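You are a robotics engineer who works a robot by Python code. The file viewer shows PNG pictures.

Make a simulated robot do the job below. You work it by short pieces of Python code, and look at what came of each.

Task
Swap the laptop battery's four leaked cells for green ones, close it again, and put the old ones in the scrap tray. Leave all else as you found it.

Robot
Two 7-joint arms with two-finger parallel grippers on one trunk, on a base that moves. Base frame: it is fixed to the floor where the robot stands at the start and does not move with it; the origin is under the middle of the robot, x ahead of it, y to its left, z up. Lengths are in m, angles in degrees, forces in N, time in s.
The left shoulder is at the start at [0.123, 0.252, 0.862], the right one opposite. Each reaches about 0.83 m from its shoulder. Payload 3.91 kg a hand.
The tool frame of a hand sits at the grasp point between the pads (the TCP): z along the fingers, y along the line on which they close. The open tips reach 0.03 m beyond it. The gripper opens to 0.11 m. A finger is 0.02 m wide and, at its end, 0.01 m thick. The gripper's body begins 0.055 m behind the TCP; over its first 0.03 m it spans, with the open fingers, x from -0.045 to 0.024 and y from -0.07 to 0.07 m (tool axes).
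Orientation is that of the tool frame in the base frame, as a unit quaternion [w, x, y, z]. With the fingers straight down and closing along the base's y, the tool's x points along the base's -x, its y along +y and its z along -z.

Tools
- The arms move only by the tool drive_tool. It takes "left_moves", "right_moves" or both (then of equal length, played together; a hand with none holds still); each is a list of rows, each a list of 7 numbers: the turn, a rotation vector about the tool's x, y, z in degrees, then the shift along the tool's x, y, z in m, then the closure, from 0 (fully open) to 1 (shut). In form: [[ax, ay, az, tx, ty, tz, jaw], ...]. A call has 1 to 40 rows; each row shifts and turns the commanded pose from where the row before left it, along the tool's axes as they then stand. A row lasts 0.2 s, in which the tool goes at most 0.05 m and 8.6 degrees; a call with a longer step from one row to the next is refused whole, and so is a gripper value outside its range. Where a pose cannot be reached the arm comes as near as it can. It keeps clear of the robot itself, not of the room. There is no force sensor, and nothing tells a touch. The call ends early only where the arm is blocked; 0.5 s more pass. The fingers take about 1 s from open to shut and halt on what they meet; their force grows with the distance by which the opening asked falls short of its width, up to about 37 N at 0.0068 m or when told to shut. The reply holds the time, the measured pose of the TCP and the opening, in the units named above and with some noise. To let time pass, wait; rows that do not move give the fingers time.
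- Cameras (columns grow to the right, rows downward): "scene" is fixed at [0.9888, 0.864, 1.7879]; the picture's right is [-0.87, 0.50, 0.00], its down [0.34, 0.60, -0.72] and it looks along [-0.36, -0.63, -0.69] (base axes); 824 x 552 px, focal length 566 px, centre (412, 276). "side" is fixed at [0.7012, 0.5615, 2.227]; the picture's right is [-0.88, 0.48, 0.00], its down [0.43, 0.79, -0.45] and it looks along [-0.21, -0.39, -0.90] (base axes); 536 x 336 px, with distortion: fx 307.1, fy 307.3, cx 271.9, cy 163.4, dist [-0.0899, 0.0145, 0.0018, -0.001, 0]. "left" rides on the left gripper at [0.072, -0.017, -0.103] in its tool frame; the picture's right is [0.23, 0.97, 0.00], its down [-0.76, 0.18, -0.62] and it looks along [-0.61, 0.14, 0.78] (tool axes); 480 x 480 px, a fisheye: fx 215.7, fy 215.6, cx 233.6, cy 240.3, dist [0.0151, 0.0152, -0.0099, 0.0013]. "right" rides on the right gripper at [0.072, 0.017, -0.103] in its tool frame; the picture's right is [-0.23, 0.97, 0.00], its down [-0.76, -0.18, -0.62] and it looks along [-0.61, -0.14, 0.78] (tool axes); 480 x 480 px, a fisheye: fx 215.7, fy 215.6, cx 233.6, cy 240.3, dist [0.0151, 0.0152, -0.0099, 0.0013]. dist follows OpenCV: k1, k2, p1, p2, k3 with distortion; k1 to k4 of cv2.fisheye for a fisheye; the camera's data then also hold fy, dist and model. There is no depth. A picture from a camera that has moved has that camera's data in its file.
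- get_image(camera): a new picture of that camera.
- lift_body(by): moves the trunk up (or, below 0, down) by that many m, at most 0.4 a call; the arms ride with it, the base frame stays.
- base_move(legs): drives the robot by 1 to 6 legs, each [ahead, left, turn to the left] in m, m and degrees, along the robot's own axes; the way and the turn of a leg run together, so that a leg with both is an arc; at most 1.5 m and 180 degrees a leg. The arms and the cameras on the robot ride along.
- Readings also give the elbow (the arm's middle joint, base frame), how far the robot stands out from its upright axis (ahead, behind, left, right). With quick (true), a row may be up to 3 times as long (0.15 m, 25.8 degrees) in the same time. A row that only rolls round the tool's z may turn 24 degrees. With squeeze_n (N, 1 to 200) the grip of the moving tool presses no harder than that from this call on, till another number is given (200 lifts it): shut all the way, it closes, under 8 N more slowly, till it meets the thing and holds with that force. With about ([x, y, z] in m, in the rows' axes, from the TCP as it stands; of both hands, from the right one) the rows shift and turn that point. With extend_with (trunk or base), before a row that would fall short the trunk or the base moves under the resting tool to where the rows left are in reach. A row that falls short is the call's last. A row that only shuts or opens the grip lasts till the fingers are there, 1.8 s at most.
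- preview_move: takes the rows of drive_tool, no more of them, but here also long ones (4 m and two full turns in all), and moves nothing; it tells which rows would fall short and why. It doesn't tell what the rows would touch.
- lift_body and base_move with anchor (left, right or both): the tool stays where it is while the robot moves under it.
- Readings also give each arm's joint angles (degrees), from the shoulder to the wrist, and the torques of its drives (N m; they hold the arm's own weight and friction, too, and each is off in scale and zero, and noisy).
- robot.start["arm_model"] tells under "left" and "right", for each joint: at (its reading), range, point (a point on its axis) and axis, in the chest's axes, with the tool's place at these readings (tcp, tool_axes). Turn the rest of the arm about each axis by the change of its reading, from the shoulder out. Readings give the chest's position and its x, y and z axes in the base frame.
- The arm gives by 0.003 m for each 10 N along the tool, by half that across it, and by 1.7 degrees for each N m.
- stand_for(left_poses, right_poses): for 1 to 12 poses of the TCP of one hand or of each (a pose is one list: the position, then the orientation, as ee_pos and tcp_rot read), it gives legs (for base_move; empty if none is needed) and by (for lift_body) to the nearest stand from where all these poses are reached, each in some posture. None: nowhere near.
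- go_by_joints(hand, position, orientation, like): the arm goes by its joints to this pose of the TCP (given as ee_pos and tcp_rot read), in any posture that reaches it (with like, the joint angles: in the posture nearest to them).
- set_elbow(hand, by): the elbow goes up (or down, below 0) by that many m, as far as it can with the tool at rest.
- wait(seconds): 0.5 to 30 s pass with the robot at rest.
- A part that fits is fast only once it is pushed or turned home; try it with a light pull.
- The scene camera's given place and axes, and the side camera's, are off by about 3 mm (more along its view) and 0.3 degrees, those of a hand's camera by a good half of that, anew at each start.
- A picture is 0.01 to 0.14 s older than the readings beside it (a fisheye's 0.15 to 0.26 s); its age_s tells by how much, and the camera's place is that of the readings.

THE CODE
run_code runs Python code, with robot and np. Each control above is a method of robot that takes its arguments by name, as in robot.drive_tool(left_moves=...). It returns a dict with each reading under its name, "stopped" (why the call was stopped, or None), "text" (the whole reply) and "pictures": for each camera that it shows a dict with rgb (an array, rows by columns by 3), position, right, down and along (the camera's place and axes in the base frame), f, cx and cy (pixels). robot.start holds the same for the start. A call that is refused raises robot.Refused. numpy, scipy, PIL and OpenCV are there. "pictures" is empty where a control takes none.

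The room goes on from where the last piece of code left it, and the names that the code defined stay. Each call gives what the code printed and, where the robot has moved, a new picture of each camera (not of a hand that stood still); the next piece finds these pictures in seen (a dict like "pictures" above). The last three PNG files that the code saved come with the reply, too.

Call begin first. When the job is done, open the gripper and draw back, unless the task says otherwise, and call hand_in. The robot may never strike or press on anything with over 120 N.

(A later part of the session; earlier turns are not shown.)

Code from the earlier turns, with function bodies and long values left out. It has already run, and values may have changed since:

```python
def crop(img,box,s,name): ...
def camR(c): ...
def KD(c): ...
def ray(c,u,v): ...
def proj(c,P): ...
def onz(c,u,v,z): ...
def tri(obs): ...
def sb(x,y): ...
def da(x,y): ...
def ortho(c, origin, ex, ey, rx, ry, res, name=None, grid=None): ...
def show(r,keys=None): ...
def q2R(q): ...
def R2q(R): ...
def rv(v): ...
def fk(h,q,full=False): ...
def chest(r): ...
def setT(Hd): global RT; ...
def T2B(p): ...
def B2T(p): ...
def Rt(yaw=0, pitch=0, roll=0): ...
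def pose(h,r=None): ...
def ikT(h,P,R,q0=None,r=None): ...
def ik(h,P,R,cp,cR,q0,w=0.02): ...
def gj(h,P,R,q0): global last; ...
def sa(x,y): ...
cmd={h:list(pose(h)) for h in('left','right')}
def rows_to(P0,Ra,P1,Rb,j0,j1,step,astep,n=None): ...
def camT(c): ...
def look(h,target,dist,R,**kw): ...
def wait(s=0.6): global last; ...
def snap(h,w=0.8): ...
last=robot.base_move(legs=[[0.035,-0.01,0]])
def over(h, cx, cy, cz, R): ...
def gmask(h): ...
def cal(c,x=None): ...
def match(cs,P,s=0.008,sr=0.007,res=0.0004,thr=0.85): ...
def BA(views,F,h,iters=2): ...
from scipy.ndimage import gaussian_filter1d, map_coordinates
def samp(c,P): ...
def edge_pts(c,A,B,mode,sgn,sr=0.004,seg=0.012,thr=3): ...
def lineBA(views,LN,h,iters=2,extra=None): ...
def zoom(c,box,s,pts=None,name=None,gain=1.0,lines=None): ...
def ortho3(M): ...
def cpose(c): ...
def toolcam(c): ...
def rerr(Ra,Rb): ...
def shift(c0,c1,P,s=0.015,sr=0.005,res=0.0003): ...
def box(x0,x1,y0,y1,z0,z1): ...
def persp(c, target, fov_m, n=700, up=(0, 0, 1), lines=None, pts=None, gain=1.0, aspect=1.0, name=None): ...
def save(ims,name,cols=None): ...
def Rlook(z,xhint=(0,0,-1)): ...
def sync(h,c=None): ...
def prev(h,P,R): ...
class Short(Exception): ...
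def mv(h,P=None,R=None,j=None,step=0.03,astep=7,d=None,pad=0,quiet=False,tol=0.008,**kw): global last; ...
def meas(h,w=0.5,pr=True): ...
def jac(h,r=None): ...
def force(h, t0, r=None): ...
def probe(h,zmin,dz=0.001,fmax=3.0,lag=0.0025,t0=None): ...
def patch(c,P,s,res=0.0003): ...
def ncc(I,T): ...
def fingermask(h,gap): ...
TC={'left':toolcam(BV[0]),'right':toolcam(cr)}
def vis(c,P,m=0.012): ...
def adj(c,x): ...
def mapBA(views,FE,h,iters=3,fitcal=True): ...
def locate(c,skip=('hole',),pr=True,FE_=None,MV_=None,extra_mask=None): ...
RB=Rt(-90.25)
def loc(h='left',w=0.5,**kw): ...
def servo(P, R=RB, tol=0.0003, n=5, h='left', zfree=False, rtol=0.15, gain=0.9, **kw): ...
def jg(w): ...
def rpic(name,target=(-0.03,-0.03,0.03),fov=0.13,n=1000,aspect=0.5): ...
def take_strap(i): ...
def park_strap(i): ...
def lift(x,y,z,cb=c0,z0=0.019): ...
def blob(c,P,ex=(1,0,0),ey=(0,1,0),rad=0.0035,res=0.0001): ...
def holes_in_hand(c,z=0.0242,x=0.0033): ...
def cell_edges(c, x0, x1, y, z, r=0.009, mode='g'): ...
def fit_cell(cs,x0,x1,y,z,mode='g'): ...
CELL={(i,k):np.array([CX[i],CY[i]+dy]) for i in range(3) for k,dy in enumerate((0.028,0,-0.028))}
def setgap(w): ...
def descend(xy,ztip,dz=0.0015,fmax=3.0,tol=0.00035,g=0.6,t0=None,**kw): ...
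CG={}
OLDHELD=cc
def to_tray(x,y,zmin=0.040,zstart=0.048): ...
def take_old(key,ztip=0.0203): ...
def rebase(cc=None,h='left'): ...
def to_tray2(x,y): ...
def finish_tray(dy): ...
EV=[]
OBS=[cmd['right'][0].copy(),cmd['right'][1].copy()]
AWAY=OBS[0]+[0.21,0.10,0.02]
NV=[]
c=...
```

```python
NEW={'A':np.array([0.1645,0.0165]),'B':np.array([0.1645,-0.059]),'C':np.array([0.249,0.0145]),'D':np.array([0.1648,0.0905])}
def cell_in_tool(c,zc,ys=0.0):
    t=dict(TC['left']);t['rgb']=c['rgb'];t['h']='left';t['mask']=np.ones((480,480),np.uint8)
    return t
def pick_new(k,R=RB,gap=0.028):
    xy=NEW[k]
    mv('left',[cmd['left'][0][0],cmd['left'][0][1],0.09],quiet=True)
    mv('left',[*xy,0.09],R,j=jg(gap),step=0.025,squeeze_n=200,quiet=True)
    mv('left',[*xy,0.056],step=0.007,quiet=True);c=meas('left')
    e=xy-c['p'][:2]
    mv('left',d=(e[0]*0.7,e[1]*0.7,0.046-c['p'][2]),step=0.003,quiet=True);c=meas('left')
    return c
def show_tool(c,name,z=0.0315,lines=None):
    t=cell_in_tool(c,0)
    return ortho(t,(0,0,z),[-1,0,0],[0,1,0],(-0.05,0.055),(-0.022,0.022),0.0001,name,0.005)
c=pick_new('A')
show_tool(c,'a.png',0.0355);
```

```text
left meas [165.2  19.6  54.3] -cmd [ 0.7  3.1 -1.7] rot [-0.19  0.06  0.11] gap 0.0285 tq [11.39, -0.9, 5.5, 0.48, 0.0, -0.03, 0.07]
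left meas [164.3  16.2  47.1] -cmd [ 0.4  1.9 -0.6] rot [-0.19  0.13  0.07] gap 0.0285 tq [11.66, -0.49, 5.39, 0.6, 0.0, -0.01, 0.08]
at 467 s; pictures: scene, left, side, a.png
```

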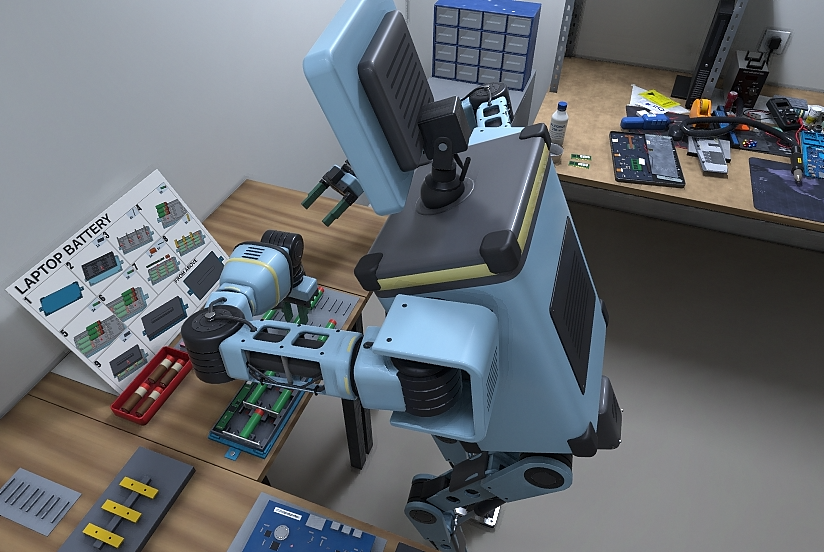

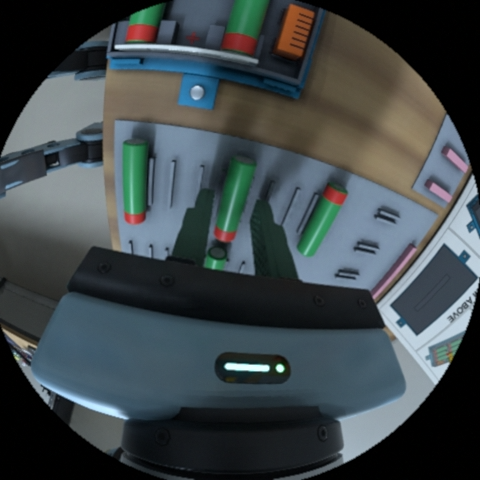

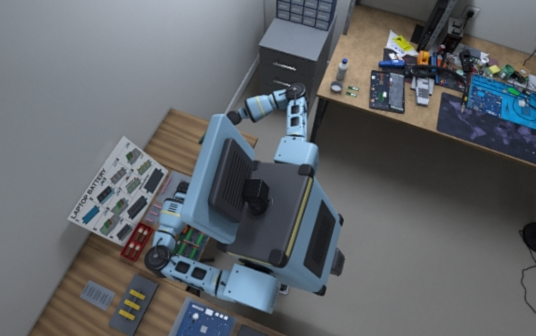

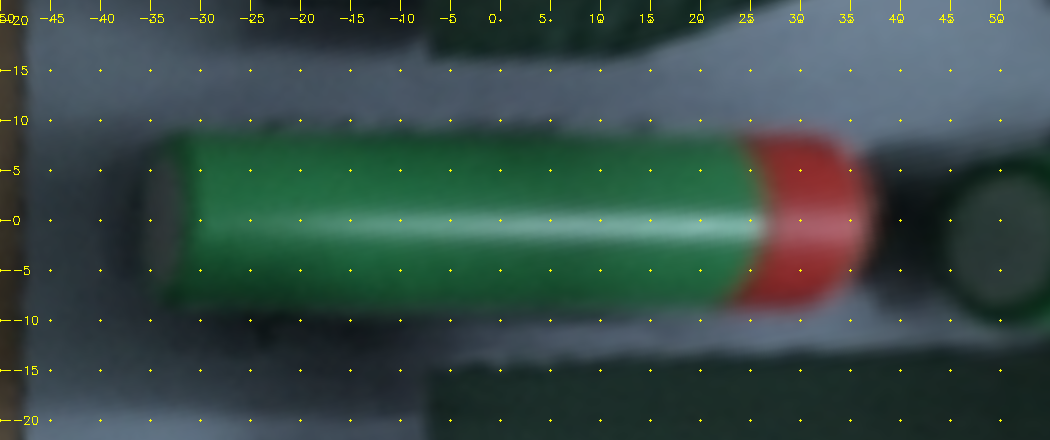

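```python
def grip_new(c,ztcp=0.0418):
    mv('left',d=(0,0,ztcp-c['p'][2]),step=0.002,quiet=True);c=meas('left')
    mv('left',j=1.0,squeeze_n=12,quiet=True);wait(0.4);g=meas('left')
    mv('left',d=(0,0,0.008),step=0.003,quiet=True)
    mv('left',[cmd['left'][0][0],cmd['left'][0][1],0.085],step=0.008,quiet=True);h=meas('left')
    assert last['left_finger_gap']>0.0155
    return g,h
def cell_prof(c,z=0.0315):
    t=cell_in_tool(c,0);g=np.arange(-0.045,0.045,0.00005)
    P=np.stack([-g[None,:]+0*np.zeros((9,1)),np.linspace(-0.002,0.002,9)[:,None]+0*g,z+np.zeros((9,len(g)))],-1)
    return g,samp(t,P).mean(0)
gA,hA=grip_new(c)
save([show_tool(x,None) for x in (CG[1,1],OLDHELD,gA,hA)],'a.png',1)
```

```text
left meas [165.6  17.2  41.9] -cmd [ 1.6  2.9 -0.5] rot [-0.2   0.03  0.16] gap 0.0285 tq [11.72, -0.54, 5.51, 0.71, -0.02, -0.01, 0.11]
Traceback (most recent call last):
  File "code56", line 13, in <module>
    gA,hA=grip_new(c)
          ~~~~~~~~^^^
  File "code56", line 4, in grip_new
    mv('left',j=1.0,squeeze_n=12,quiet=True);wait(0.4);g=meas('left')
                                             ~~~~^^^^^
  File "code13", line 4, in wait
    last=robot.wait(seconds=s);return last
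Refused: 0.4 is not a number from 0.5 to 30
at 470 s; pictures: scene, left, side
```

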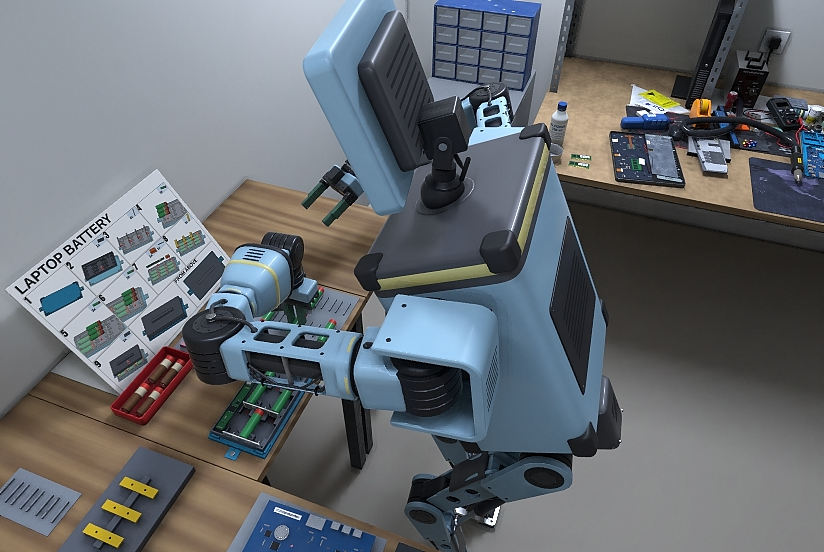

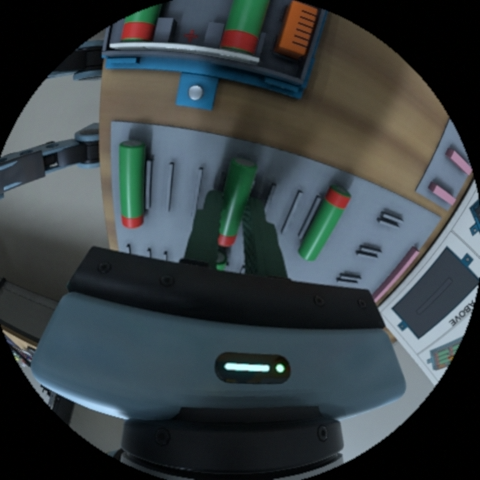

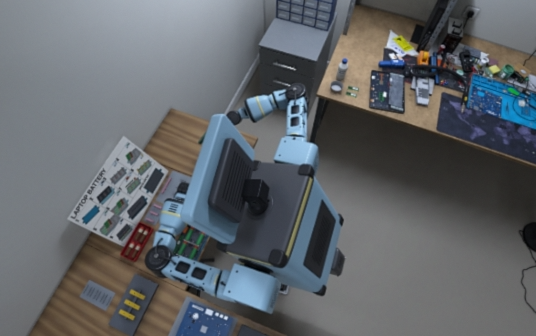

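```python
def lift_new():
    g=meas('left')
    mv('left',d=(0,0,0.008),step=0.003,quiet=True)
    mv('left',[cmd['left'][0][0],cmd['left'][0][1],0.085],step=0.008,quiet=True);h=meas('left')
    assert last['left_finger_gap']>0.0155
    return g,h
def grip_new(c,ztcp=0.0418):
    mv('left',d=(0,0,ztcp-c['p'][2]),step=0.002,quiet=True);c=meas('left')
    mv('left',j=1.0,squeeze_n=12,quiet=True);wait(0.5)
    return lift_new()
gA,hA=lift_new()
save([show_tool(x,None) for x in (OLDHELD,gA,hA)],'a.png',1)
import matplotlib;matplotlib.use('Agg');import matplotlib.pyplot as plt
fig,ax=plt.subplots(4,1,figsize=(13,11))
for a_,x in zip(ax,(CG[1,1],OLDHELD,gA,hA)):
    g,I=cell_prof(x)
    for k,col in enumerate('rgb'): a_.plot(g*1000,I[:,k],col)
    a_.set_xticks(range(-45,46,5));a_.grid()
plt.tight_layout();plt.savefig('b.png');plt.close()
```

```text
left meas [164.4  16.1  41.9] -cmd [ 0.4  1.8 -0.6] rot [-0.22  0.06  0.05] gap 0.0171 tq [11.54, -0.88, 5.4, 0.66, 0.0, -0.02, 0.08]
left meas [163.7  16.1  84.2] -cmd [-0.3  1.8 -0.8] rot [-0.18  0.04  0.12] gap 0.0171 tq [11.54, -0.87, 5.85, 0.45, 0.01, -0.03, 0.09]
Traceback (most recent call last):
  File "code57", line 14, in <module>
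    import matplotlib;matplotlib.use('Agg');import matplotlib.pyplot as plt
    ^^^^^^^^^^^^^^^^^
ModuleNotFoundError: No module named 'matplotlib'
at 473 s; pictures: scene, left, side, a.png
```

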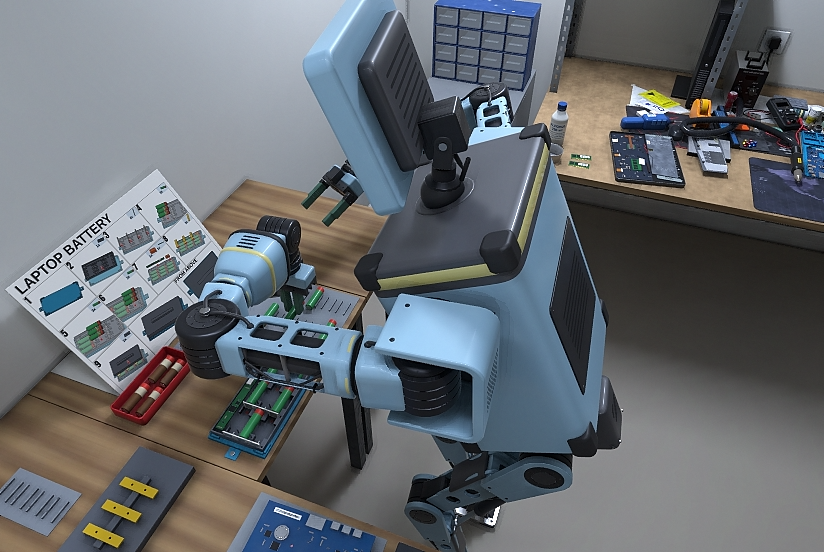

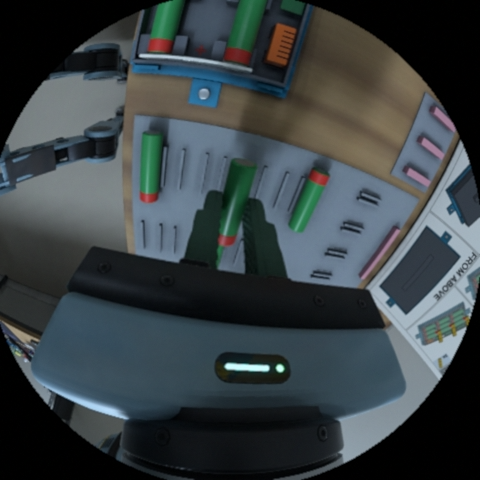

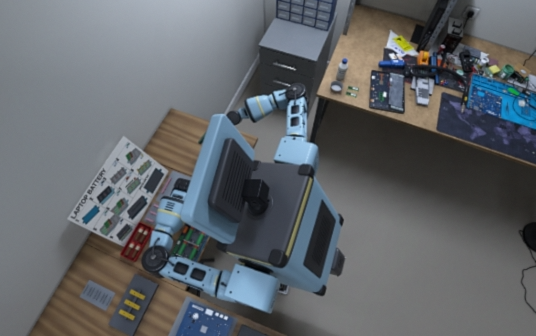

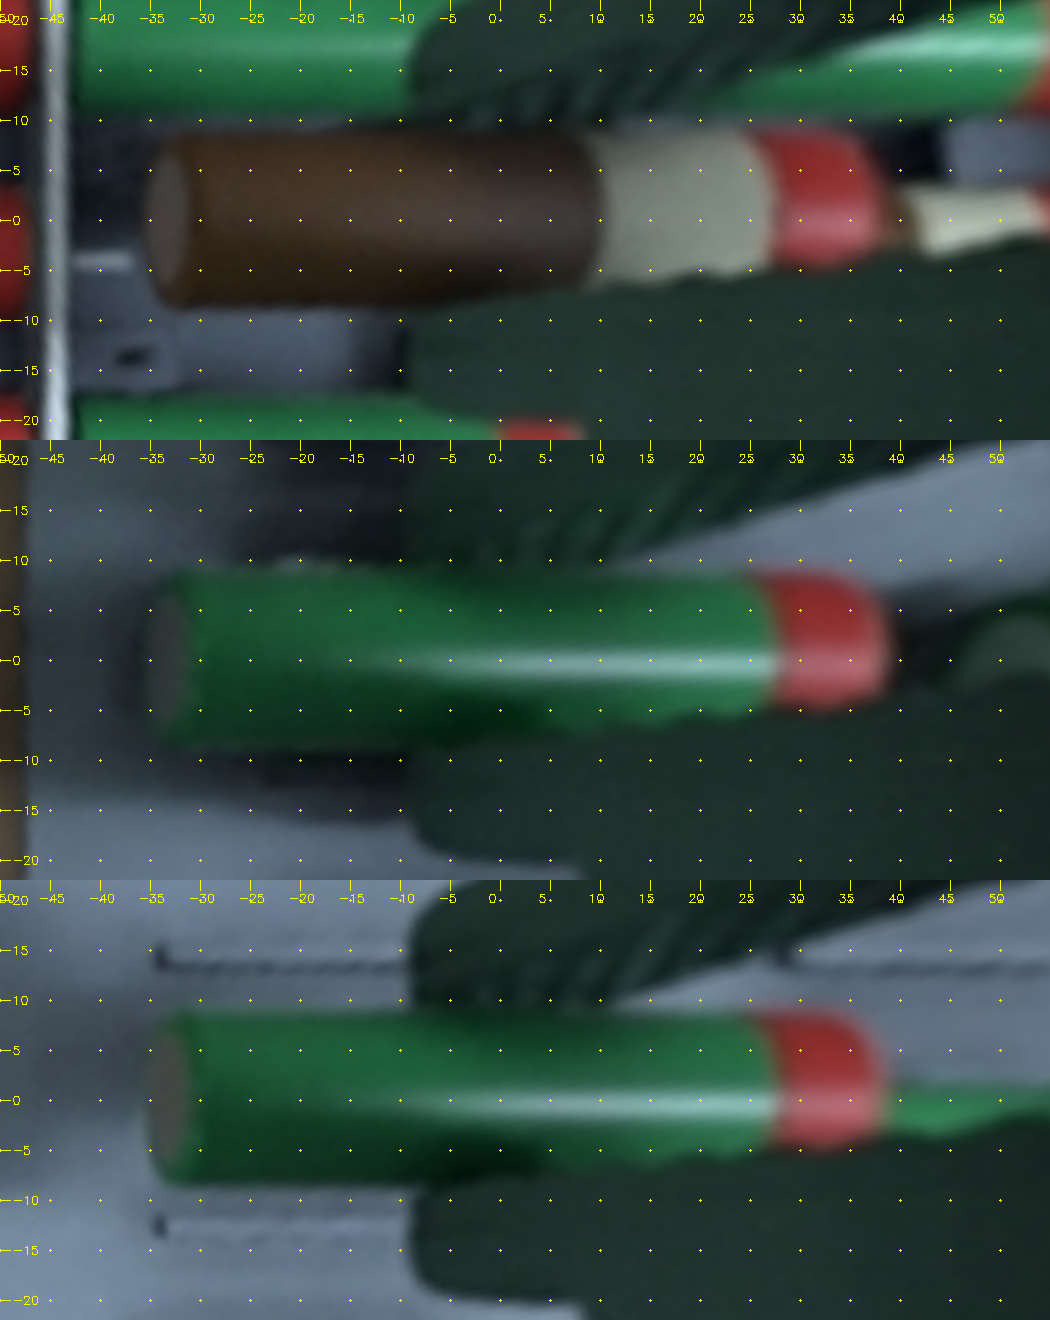

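```python
CELLMASK=[[(x,y,z) for x in(-0.035,0.036) for y in(-0.01,0.01) for z in(0.021,0.042)]]
def red_edge(c):
    g,I=cell_prof(c);s=I[:,0]-I[:,1];m=(g>0.021)&(g<0.033);d=gaussian_filter1d(s,10,order=1)
    return g[m][d[m].argmax()]*1000
print([round(red_edge(x),2) for x in (CG[1,1],OLDHELD,CG[2,1],CG[0,0],CG[0,2],gA,hA)])
print({k:(v['tip']*1000).round(2) for k,v in CG.items()})
def insert(key,dx):
    xy=CELL[key]+[dx,0]
    mv('left',[*xy,0.085],RB,step=0.02,quiet=True)
    mv('left',[*xy,0.076],step=0.004,quiet=True)
    servo([*xy,0.073],tol=0.0004,rtol=0.45,n=3,gain=0.6,extra_mask=CELLMASK)
    cc=descend(xy,0.0195,dz=0.002,fmax=3.0,extra_mask=CELLMASK)
    print('red edge',red_edge(cc))
    persp(cc,(*xy,0.022),0.11,1000,gain=1.6,aspect=0.8,name='a.png')
    return cc
cc=insert((1,1),-0.0002)
```

```text
[np.float64(27.45), np.float64(27.45), np.float64(27.85), np.float64(27.75), np.float64(25.95), np.float64(27.75), np.float64(27.75)]
{(1, 1): array([-36.57, -30.98,  20.68]), (2, 1): array([ 33.59, -31.44,  20.74]), (0, 0): array([-107.05,   -2.63,   20.72]), (0, 2): array([-106.7 ,  -58.72,   22.12])}
  tip [-36.41 -29.39  46.27] err [-0.39 -1.58 -3.27] rot [ 0.21 -0.02 -0.09]
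  tip [-36.83 -30.78  44.06] err [ 0.03 -0.19 -1.06] rot [ 0.21 -0.09 -0.06]
  tip [-37.78 -31.1   43.  ] err [0.98 0.13 0.  ] rot [ 0.24 -0.03 -0.04]
  tip [-37.28 -29.79  42.75] err [ 0.48 -1.18  0.25] rot [ 0.17 -0.11 -0.09]
  tip [-36.73 -31.25  41.17] exy [-0.07  0.28] cmdz 41.4 F [ 0.1 -0.   0.1] gap 0.0171
  tip [-36.7  -31.11  39.38] exy [-0.1   0.14] cmdz 39.4 F [-0.2  0.2  0.3] gap 0.0171
  tip [-36.68 -31.17  37.19] exy [-0.12  0.2 ] cmdz 37.4 F [ 0.4  0.3 -0.1] gap 0.0171
  tip [-36.71 -31.09  35.08] exy [-0.09  0.12] cmdz 35.4 F [ 0.1  0.4 -0.4] gap 0.0171
  tip [-36.12 -29.93  32.92] exy [-0.68 -1.04] cmdz 33.4 F [ 0.6  0.6 -0.9] gap 0.0171
  tip [-36.79 -30.8   30.93] exy [-0.01 -0.17] cmdz 31.4 F [ 0.4  0.6 -0.7] gap 0.0171
  tip [-36.77 -30.7   29.8 ] exy [-0.03 -0.27] cmdz 29.4 F [ 0.3  0.6 -0.7] gap 0.0171
  tip [-36.38 -31.77  26.67] exy [-0.42  0.8 ] cmdz 27.4 F [ 0.8  0.8 -0.9] gap 0.0171
  tip [-36.75 -30.7   24.54] exy [-0.05 -0.27] cmdz 25.4 F [ 0.3  0.7 -0.8] gap 0.0171
  tip [-36.44 -31.62  22.92] exy [-0.36  0.65] cmdz 23.4 F [ 0.3  0.4 -0.2] gap 0.0171
  tip [-36.76 -30.75  20.89] exy [-0.04 -0.22] cmdz 21.4 F [ 0.3 -0.2  0.4] gap 0.0171
  tip [-36.78 -30.9   20.1 ] exy [-0.02 -0.07] cmdz 20.0 F [0.4 0.1 0.2] gap 0.0171
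  tip [-36.49 -31.06  20.13] exy [-0.31  0.09] cmdz 19.4 F [0.7 0.3 1.3] gap 0.0171
  tip [-36.48 -31.03  20.11] exy [-0.32  0.06] cmdz 18.8 F [ 2.2 -1.1  3.2] gap 0.0171
red edge 27.750000000002093
at 494 s; pictures: scene, left, side, a.png
```

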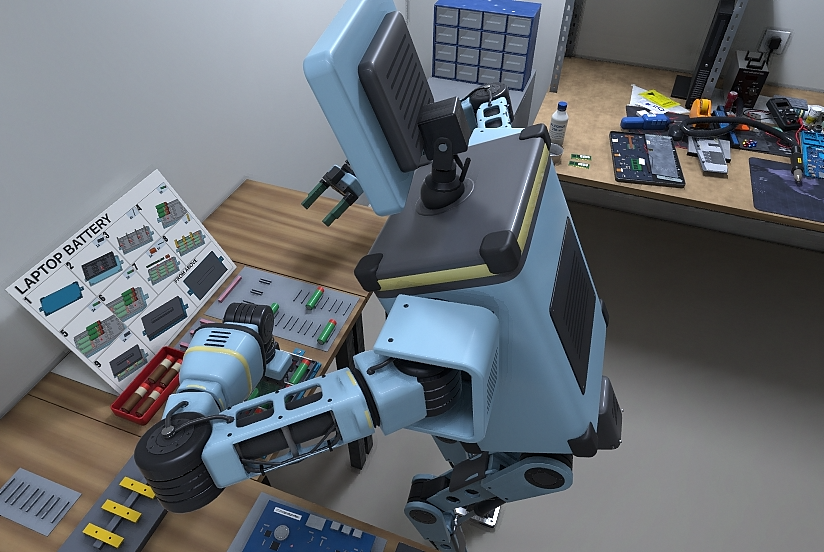

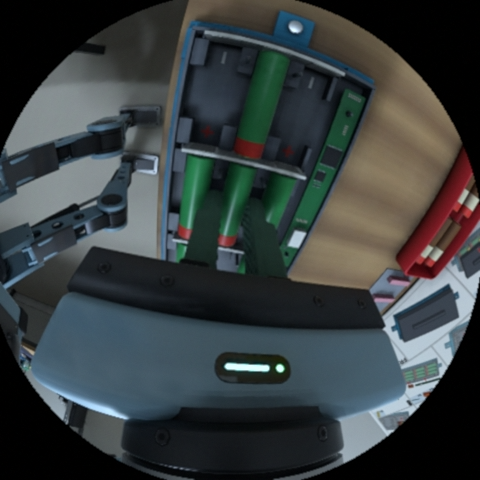

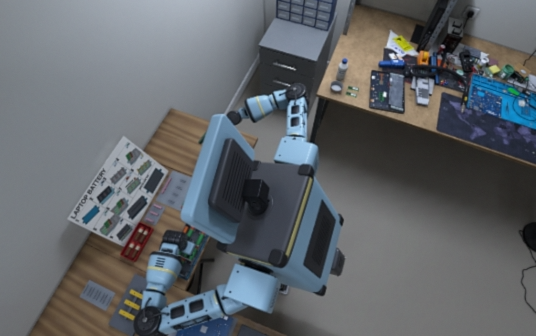

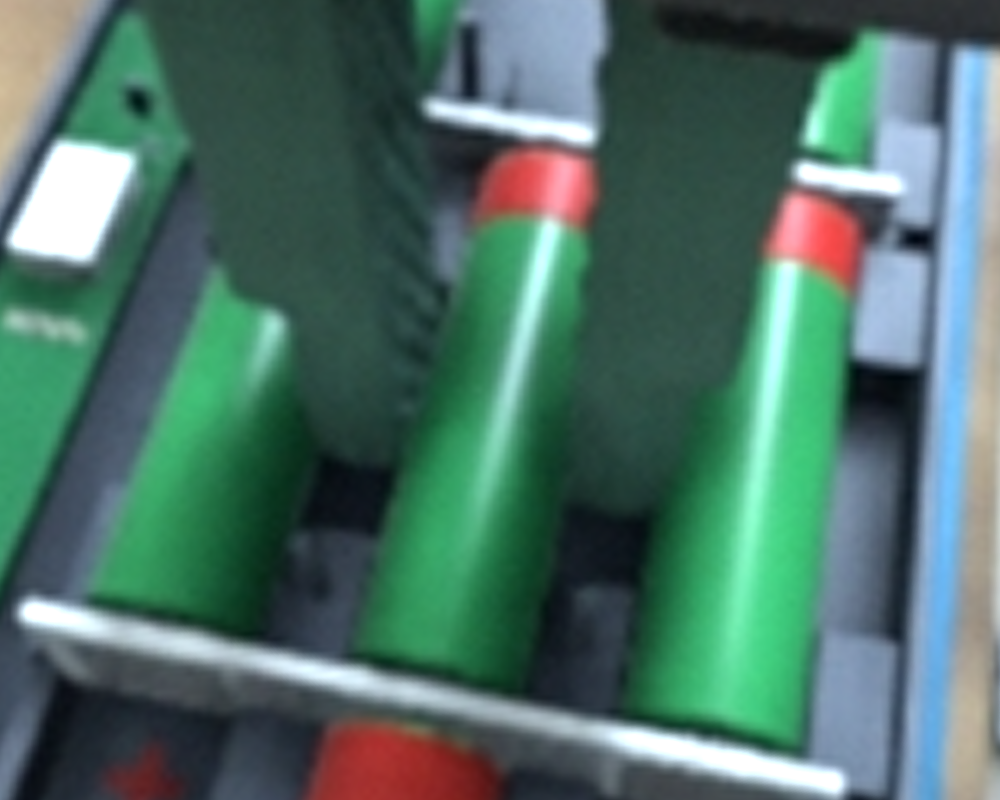

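```python
def release_cell(key,cc):
    t0=last['left_joint torques']
    mv('left',d=(0,0,-0.002),quiet=True);cc=loc(extra_mask=CELLMASK);print('F more',force('left',t0).round(1))
    mv('left',d=(0,0,0.0028),quiet=True)
    mv('left',j=jg(0.0183),quiet=True);cc=loc()
    mv('left',d=(0,0,0.004),step=0.002,quiet=True);cc=loc();print('red edge',red_edge(cc))
    mv('left',d=(0,0,0.012),step=0.003,quiet=True);cc=loc()
    return cc
def press(xy,ztop,fmax=11,dz=0.002,z0=0.004,close=True):
    if close: mv('left',j=1.0,squeeze_n=12,quiet=True)
    cc=loc(pr=False)
    mv('left',d=(*(np.array(xy)-cc['tip'][:2]),ztop+z0-cc['tip'][2]),step=0.003,quiet=True);cc=loc(pr=False);t0=last['left_joint torques'];z1=cmd['left'][0][2]
    for n in range(9):
        mv('left',d=(0,0,-dz),quiet=True,tol=0.02);cc=loc(pr=False);F=force('left',t0)
        print('  press tip',(cc['tip']*1000).round(2),'F',F.round(1))
        if F[2]>fmax: break
    mv('left',d=(0,0,z1+0.006-cmd['left'][0][2]),step=0.004,quiet=True,tol=0.02)
    return cc
cc=release_cell((1,1),cc)
ortho(cc,(0,0,0.028),[1,0,0],[0,1,0],(-0.155,0.02),(-0.085,0.04),0.0002,'a.png',0.01);
```

```text
loc n=22 med 0.10 TCP [-36.5  -30.93  50.12] tip [-36.47 -31.05  17.12] -cmd [0.75 1.61 3.34] rot [-0.2  -0.06  0.01] gap 0.0171
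F more [-0.3 -0.8  3.1]
loc n=21 med 0.10 TCP [-36.61 -30.84  49.95] tip [-36.48 -30.91  16.95] -cmd [0.64 1.71 0.36] rot [-0.12 -0.22  0.02] gap 0.0193
loc n=22 med 0.09 TCP [-37.86 -30.42  52.48] tip [-38.01 -30.43  19.48] -cmd [-0.6   2.13 -1.1 ] rot [-0.02  0.26 -0.  ] gap 0.018
red edge 27.50000000000208
loc n=24 med 0.09 TCP [-37.44 -30.7   64.59] tip [-37.59 -30.73  31.59] -cmd [-0.19  1.85 -1.  ] rot [-0.06  0.25 -0.03] gap 0.018
at 500 s; pictures: scene, left, side, a.png
```

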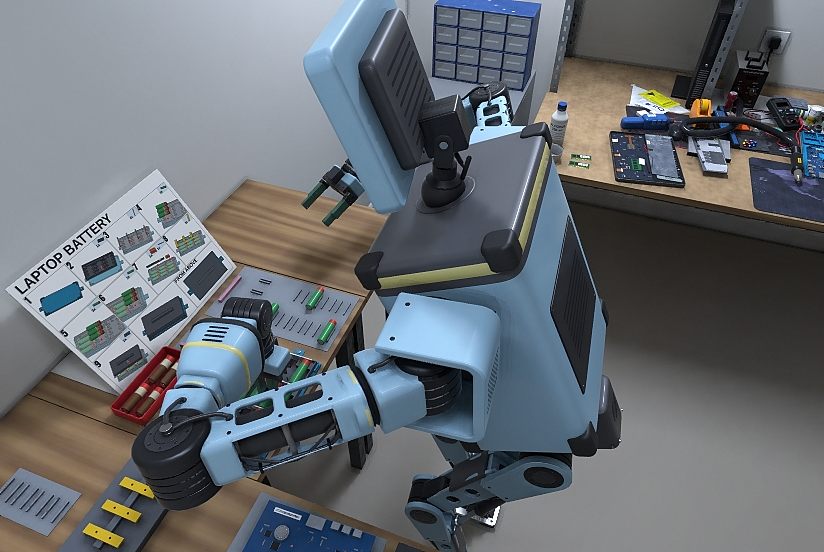

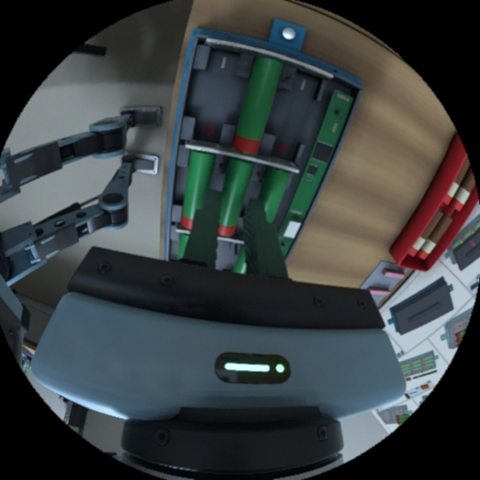

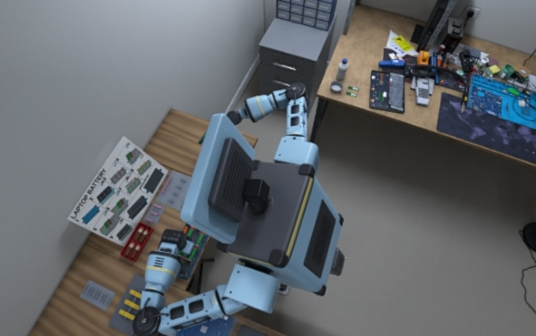

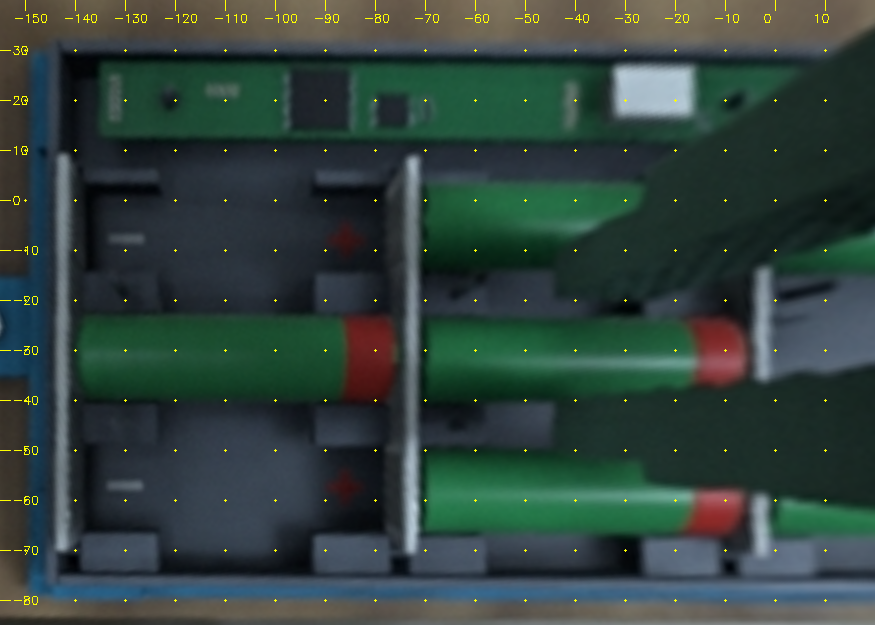

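```python
mv('left',d=(0,0,0.002),quiet=True)
cc=press(CELL[1,1],0.028,fmax=10)
cc=press(CELL[1,2],0.028,fmax=3,close=False)
```

```text
press tip [-37.1  -30.59  29.88] F [-1.  -0.1  0.5]
  press tip [-36.65 -31.47  28.86] F [-0.5 -0.3  0.7]
  press tip [-36.65 -31.43  28.56] F [-0.6 -0.5  3.2]
  press tip [-36.65 -31.41  28.39] F [-1.5 -1.4  6.6]
  press tip [-36.67 -31.42  28.36] F [-2.1 -2.  10.2]
  press tip [-36.57 -59.    29.45] F [ 1.   0.3 -0.8]
  press tip [-36.22 -59.14  28.63] F [0.8 0.1 0.8]
  press tip [-36.22 -59.14  28.57] F [-0.2 -0.3  4.2]
at 516 s; pictures: scene, left, side
```

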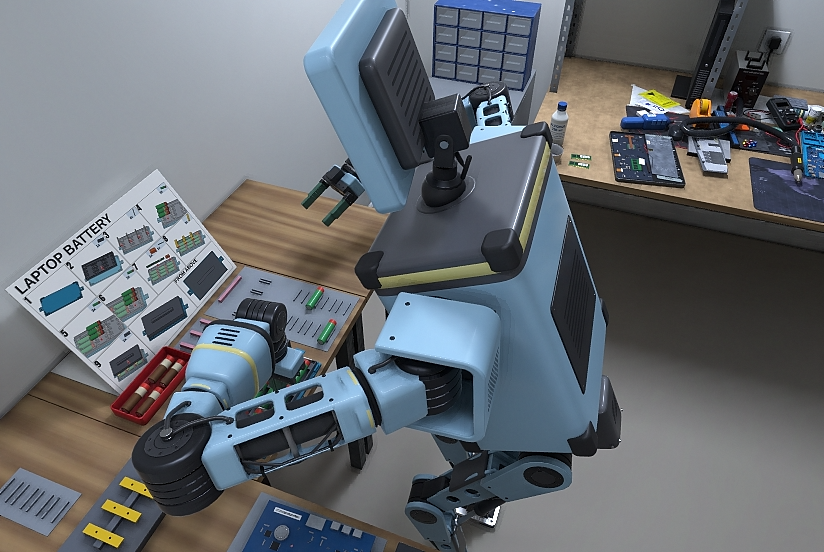

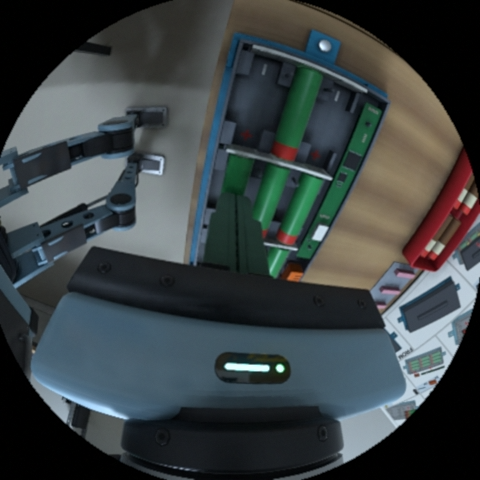

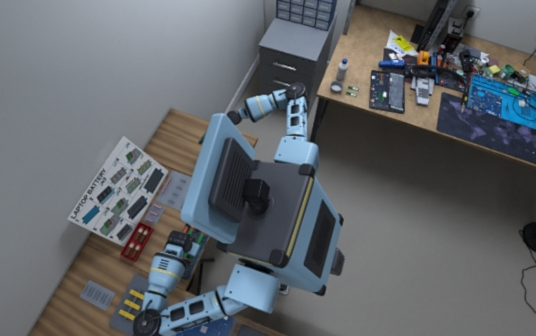

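```python
rebase()
c=pick_new('C')
a=show_tool(c,None,c['p'][2]-0.0105)
gC,hC=grip_new(c)
print(red_edge(gC),red_edge(hC))
save([a]+[show_tool(x,None) for x in (hA,hC)],'a.png',1)
```

```text
left meas [247.9  14.7  57.4] -cmd [-1.1  0.2  1.4] rot [0.07 0.03 0.07] gap 0.028 tq [11.51, -1.1, 5.2, 0.51, -0.01, -0.02, 0.12]
left meas [249.8  15.6  45. ] -cmd [0.  1.2 0.4] rot [-0.03 -0.    0.04] gap 0.028 tq [11.41, -1.17, 5.2, 0.68, 0.01, -0.01, 0.13]
left meas [249.3  15.8  40.2] -cmd [-0.5  1.5 -1.2] rot [-0.01 -0.07 -0.01] gap 0.028 tq [11.52, -1.6, 5.29, 0.58, -0.02, 0.0, 0.1]
left meas [249.4  15.8  40.3] -cmd [-0.4  1.5 -1.1] rot [ 0.01 -0.05 -0.02] gap 0.0172 tq [11.25, -1.55, 5.2, 0.56, 0.05, 0.02, 0.11]
left meas [249.4  13.7  84.9] -cmd [-0.3 -0.7 -0.1] rot [ 0.14 -0.1  -0.06] gap 0.0172 tq [11.32, -0.86, 5.43, 0.24, -0.01, 0.0, 0.09]
28.2000000000021 28.250000000002093
at 530 s; pictures: scene, left, side, a.png
```

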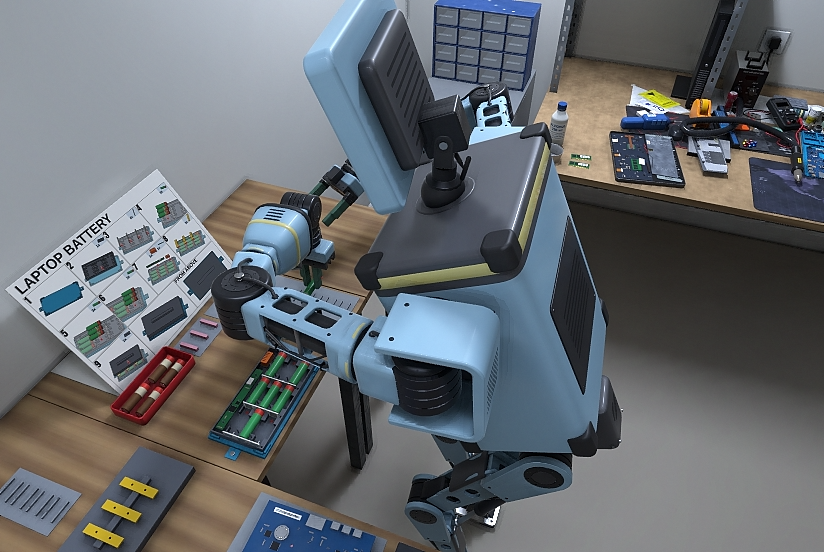

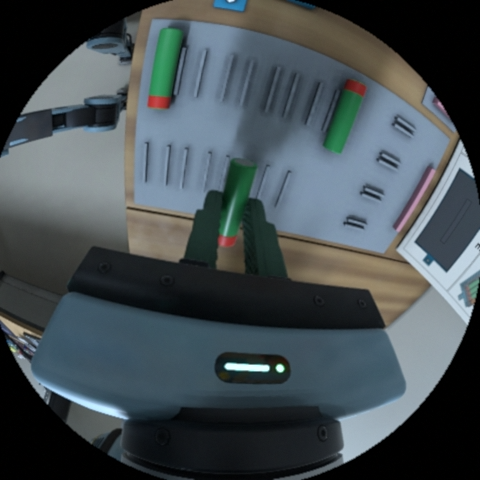

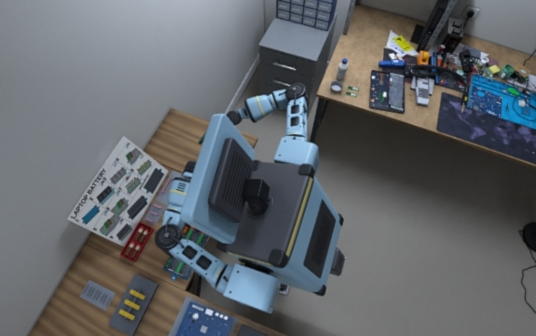

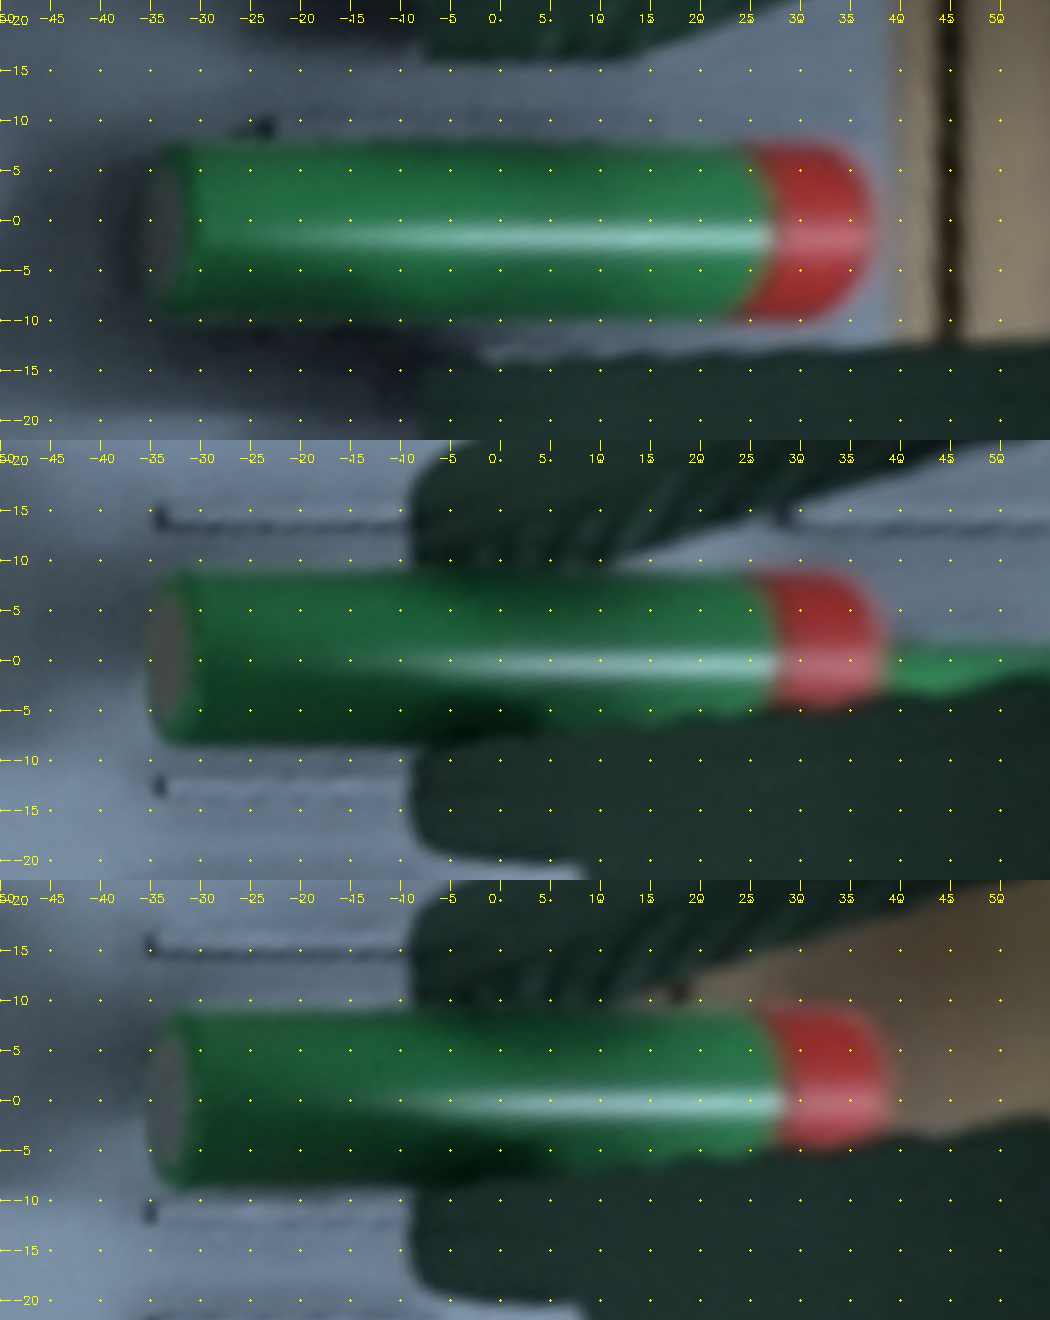

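```python
cc=insert((2,1),0.0)
```

```text
tip [ 33.65 -32.51  45.96] err [ 0.15  1.14 -2.96] rot [-0.02  0.08 -0.02]
  tip [ 33.41 -31.58  43.74] err [ 0.39  0.21 -0.74] rot [ 0.02  0.02 -0.02]
  tip [ 33.37 -31.52  42.72] exy [0.43 0.15] cmdz 42.2 F [-0.9  0.1  0.3] gap 0.0172
  tip [ 33.08 -30.6   40.52] exy [ 0.72 -0.77] cmdz 40.2 F [ 0.2  0.4 -0.4] gap 0.0172
  tip [ 33.18 -31.04  38.81] exy [ 0.62 -0.33] cmdz 38.2 F [ 0.2  0.6 -0.6] gap 0.0172
  tip [ 33.52 -32.04  37.26] exy [0.28 0.67] cmdz 36.2 F [-0.6  0.5 -0.2] gap 0.0172
  tip [ 34.1  -30.67  34.97] exy [-0.3 -0.7] cmdz 34.2 F [-0.2  0.7 -0.7] gap 0.0172
  tip [ 34.17 -30.63  32.79] exy [-0.37 -0.74] cmdz 32.2 F [-0.7  0.4 -0.5] gap 0.0172
  tip [ 34.53 -31.52  30.63] exy [-0.73  0.15] cmdz 30.2 F [-0.6  0.2  0. ] gap 0.0172
  tip [ 33.28 -31.04  28.6 ] exy [ 0.52 -0.33] cmdz 28.2 F [ 0.4  0.7 -0.7] gap 0.0172
  tip [ 33.56 -31.84  25.89] exy [0.24 0.47] cmdz 26.2 F [-0.6  0.7 -0.2] gap 0.0172
  tip [ 33.56 -31.91  24.36] exy [0.24 0.54] cmdz 24.2 F [-0.   0.9 -0.5] gap 0.0172
  tip [ 33.61 -31.76  22.64] exy [0.19 0.39] cmdz 22.2 F [-0.6  1.1 -0. ] gap 0.0172
  tip [ 33.23 -31.58  20.68] exy [0.57 0.21] cmdz 20.2 F [-0.8  1.8  0.2] gap 0.0173
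  tip [ 33.28 -31.68  20.52] exy [0.52 0.31] cmdz 19.0 F [-1.2  2.7  1.6] gap 0.0173
  tip [ 33.72 -31.51  19.06] exy [0.08 0.14] cmdz 18.0 F [0.1 2.  1.4] gap 0.0173
red edge 28.2000000000021
at 550 s; pictures: scene, left, side, a.png
```

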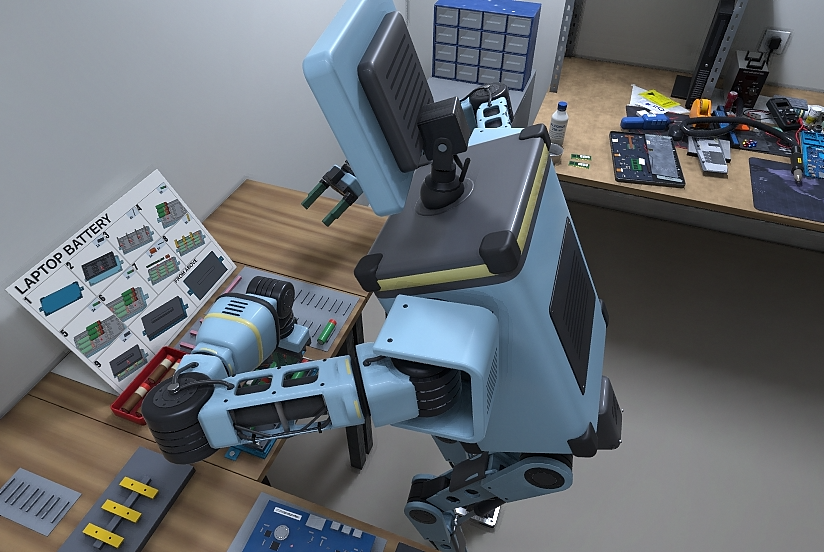

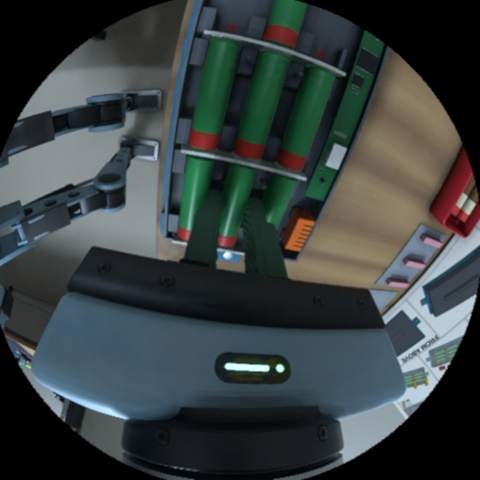

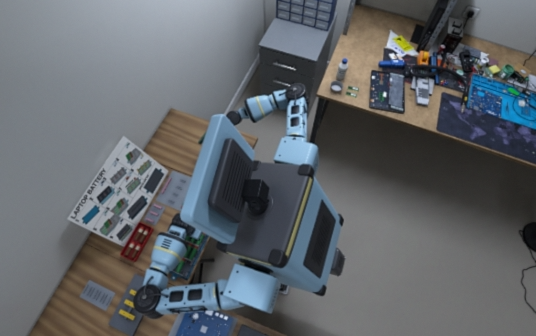

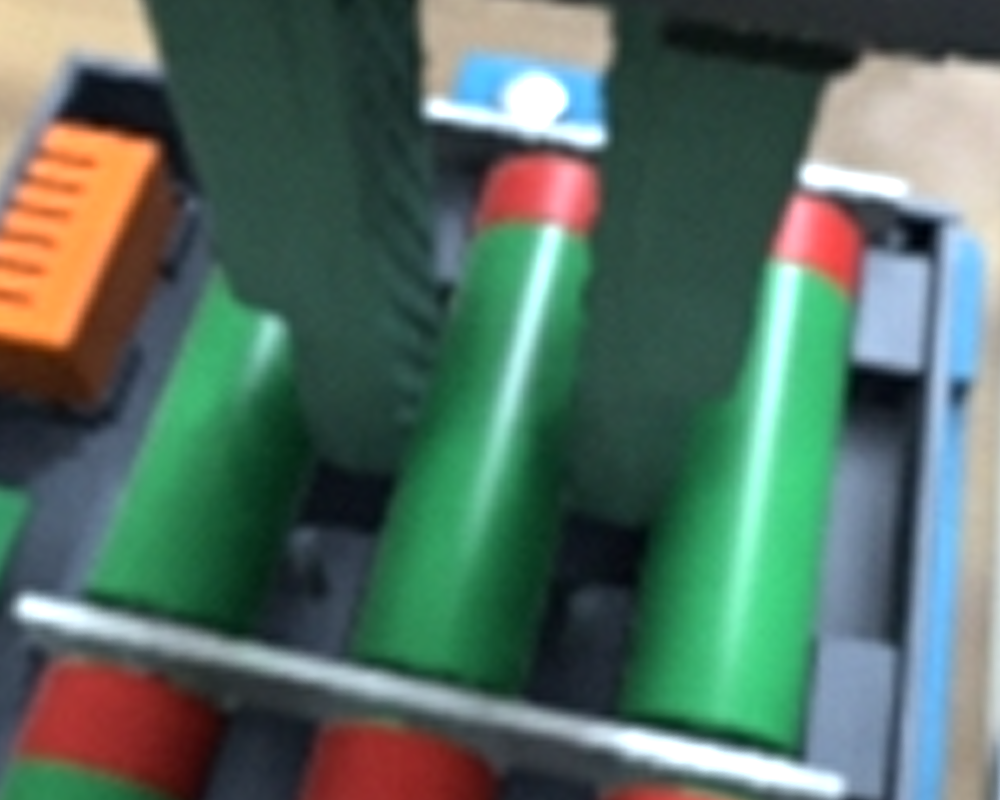

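```python
cc=release_cell((2,1),cc)
ortho(cc,(0,0,0.028),[1,0,0],[0,1,0],(-0.085,0.09),(-0.085,0.04),0.0002,'a.png',0.01)
assert last['left_finger_gap']>0.0175 and red_edge(cc)<25
```

```text
loc n=14 med 0.10 TCP [ 34.1  -31.55  49.21] tip [ 34.14 -31.41  16.21] -cmd [-1.79 -0.82  3.19] rot [ 0.24 -0.07  0.  ] gap 0.0173
F more [-1.3  0.8  3.1]
loc n=12 med 0.10 TCP [ 34.25 -31.44  49.26] tip [ 34.32 -31.67  16.26] -cmd [-1.64 -0.72  0.44] rot [-0.4  -0.11 -0.09] gap 0.0217
loc n=13 med 0.11 TCP [ 34.38 -31.33  50.46] tip [ 34.42 -31.54  17.46] -cmd [-1.51 -0.61 -2.36] rot [-0.36 -0.06 -0.02] gap 0.0182
red edge 27.250000000002064
loc n=14 med 0.04 TCP [ 35.25 -31.68  64.72] tip [ 35.36 -31.84  31.72] -cmd [-0.64 -0.96 -0.1 ] rot [-0.28 -0.19 -0.1 ] gap 0.0182
at 556 s; pictures: scene, left, side, a.png
```

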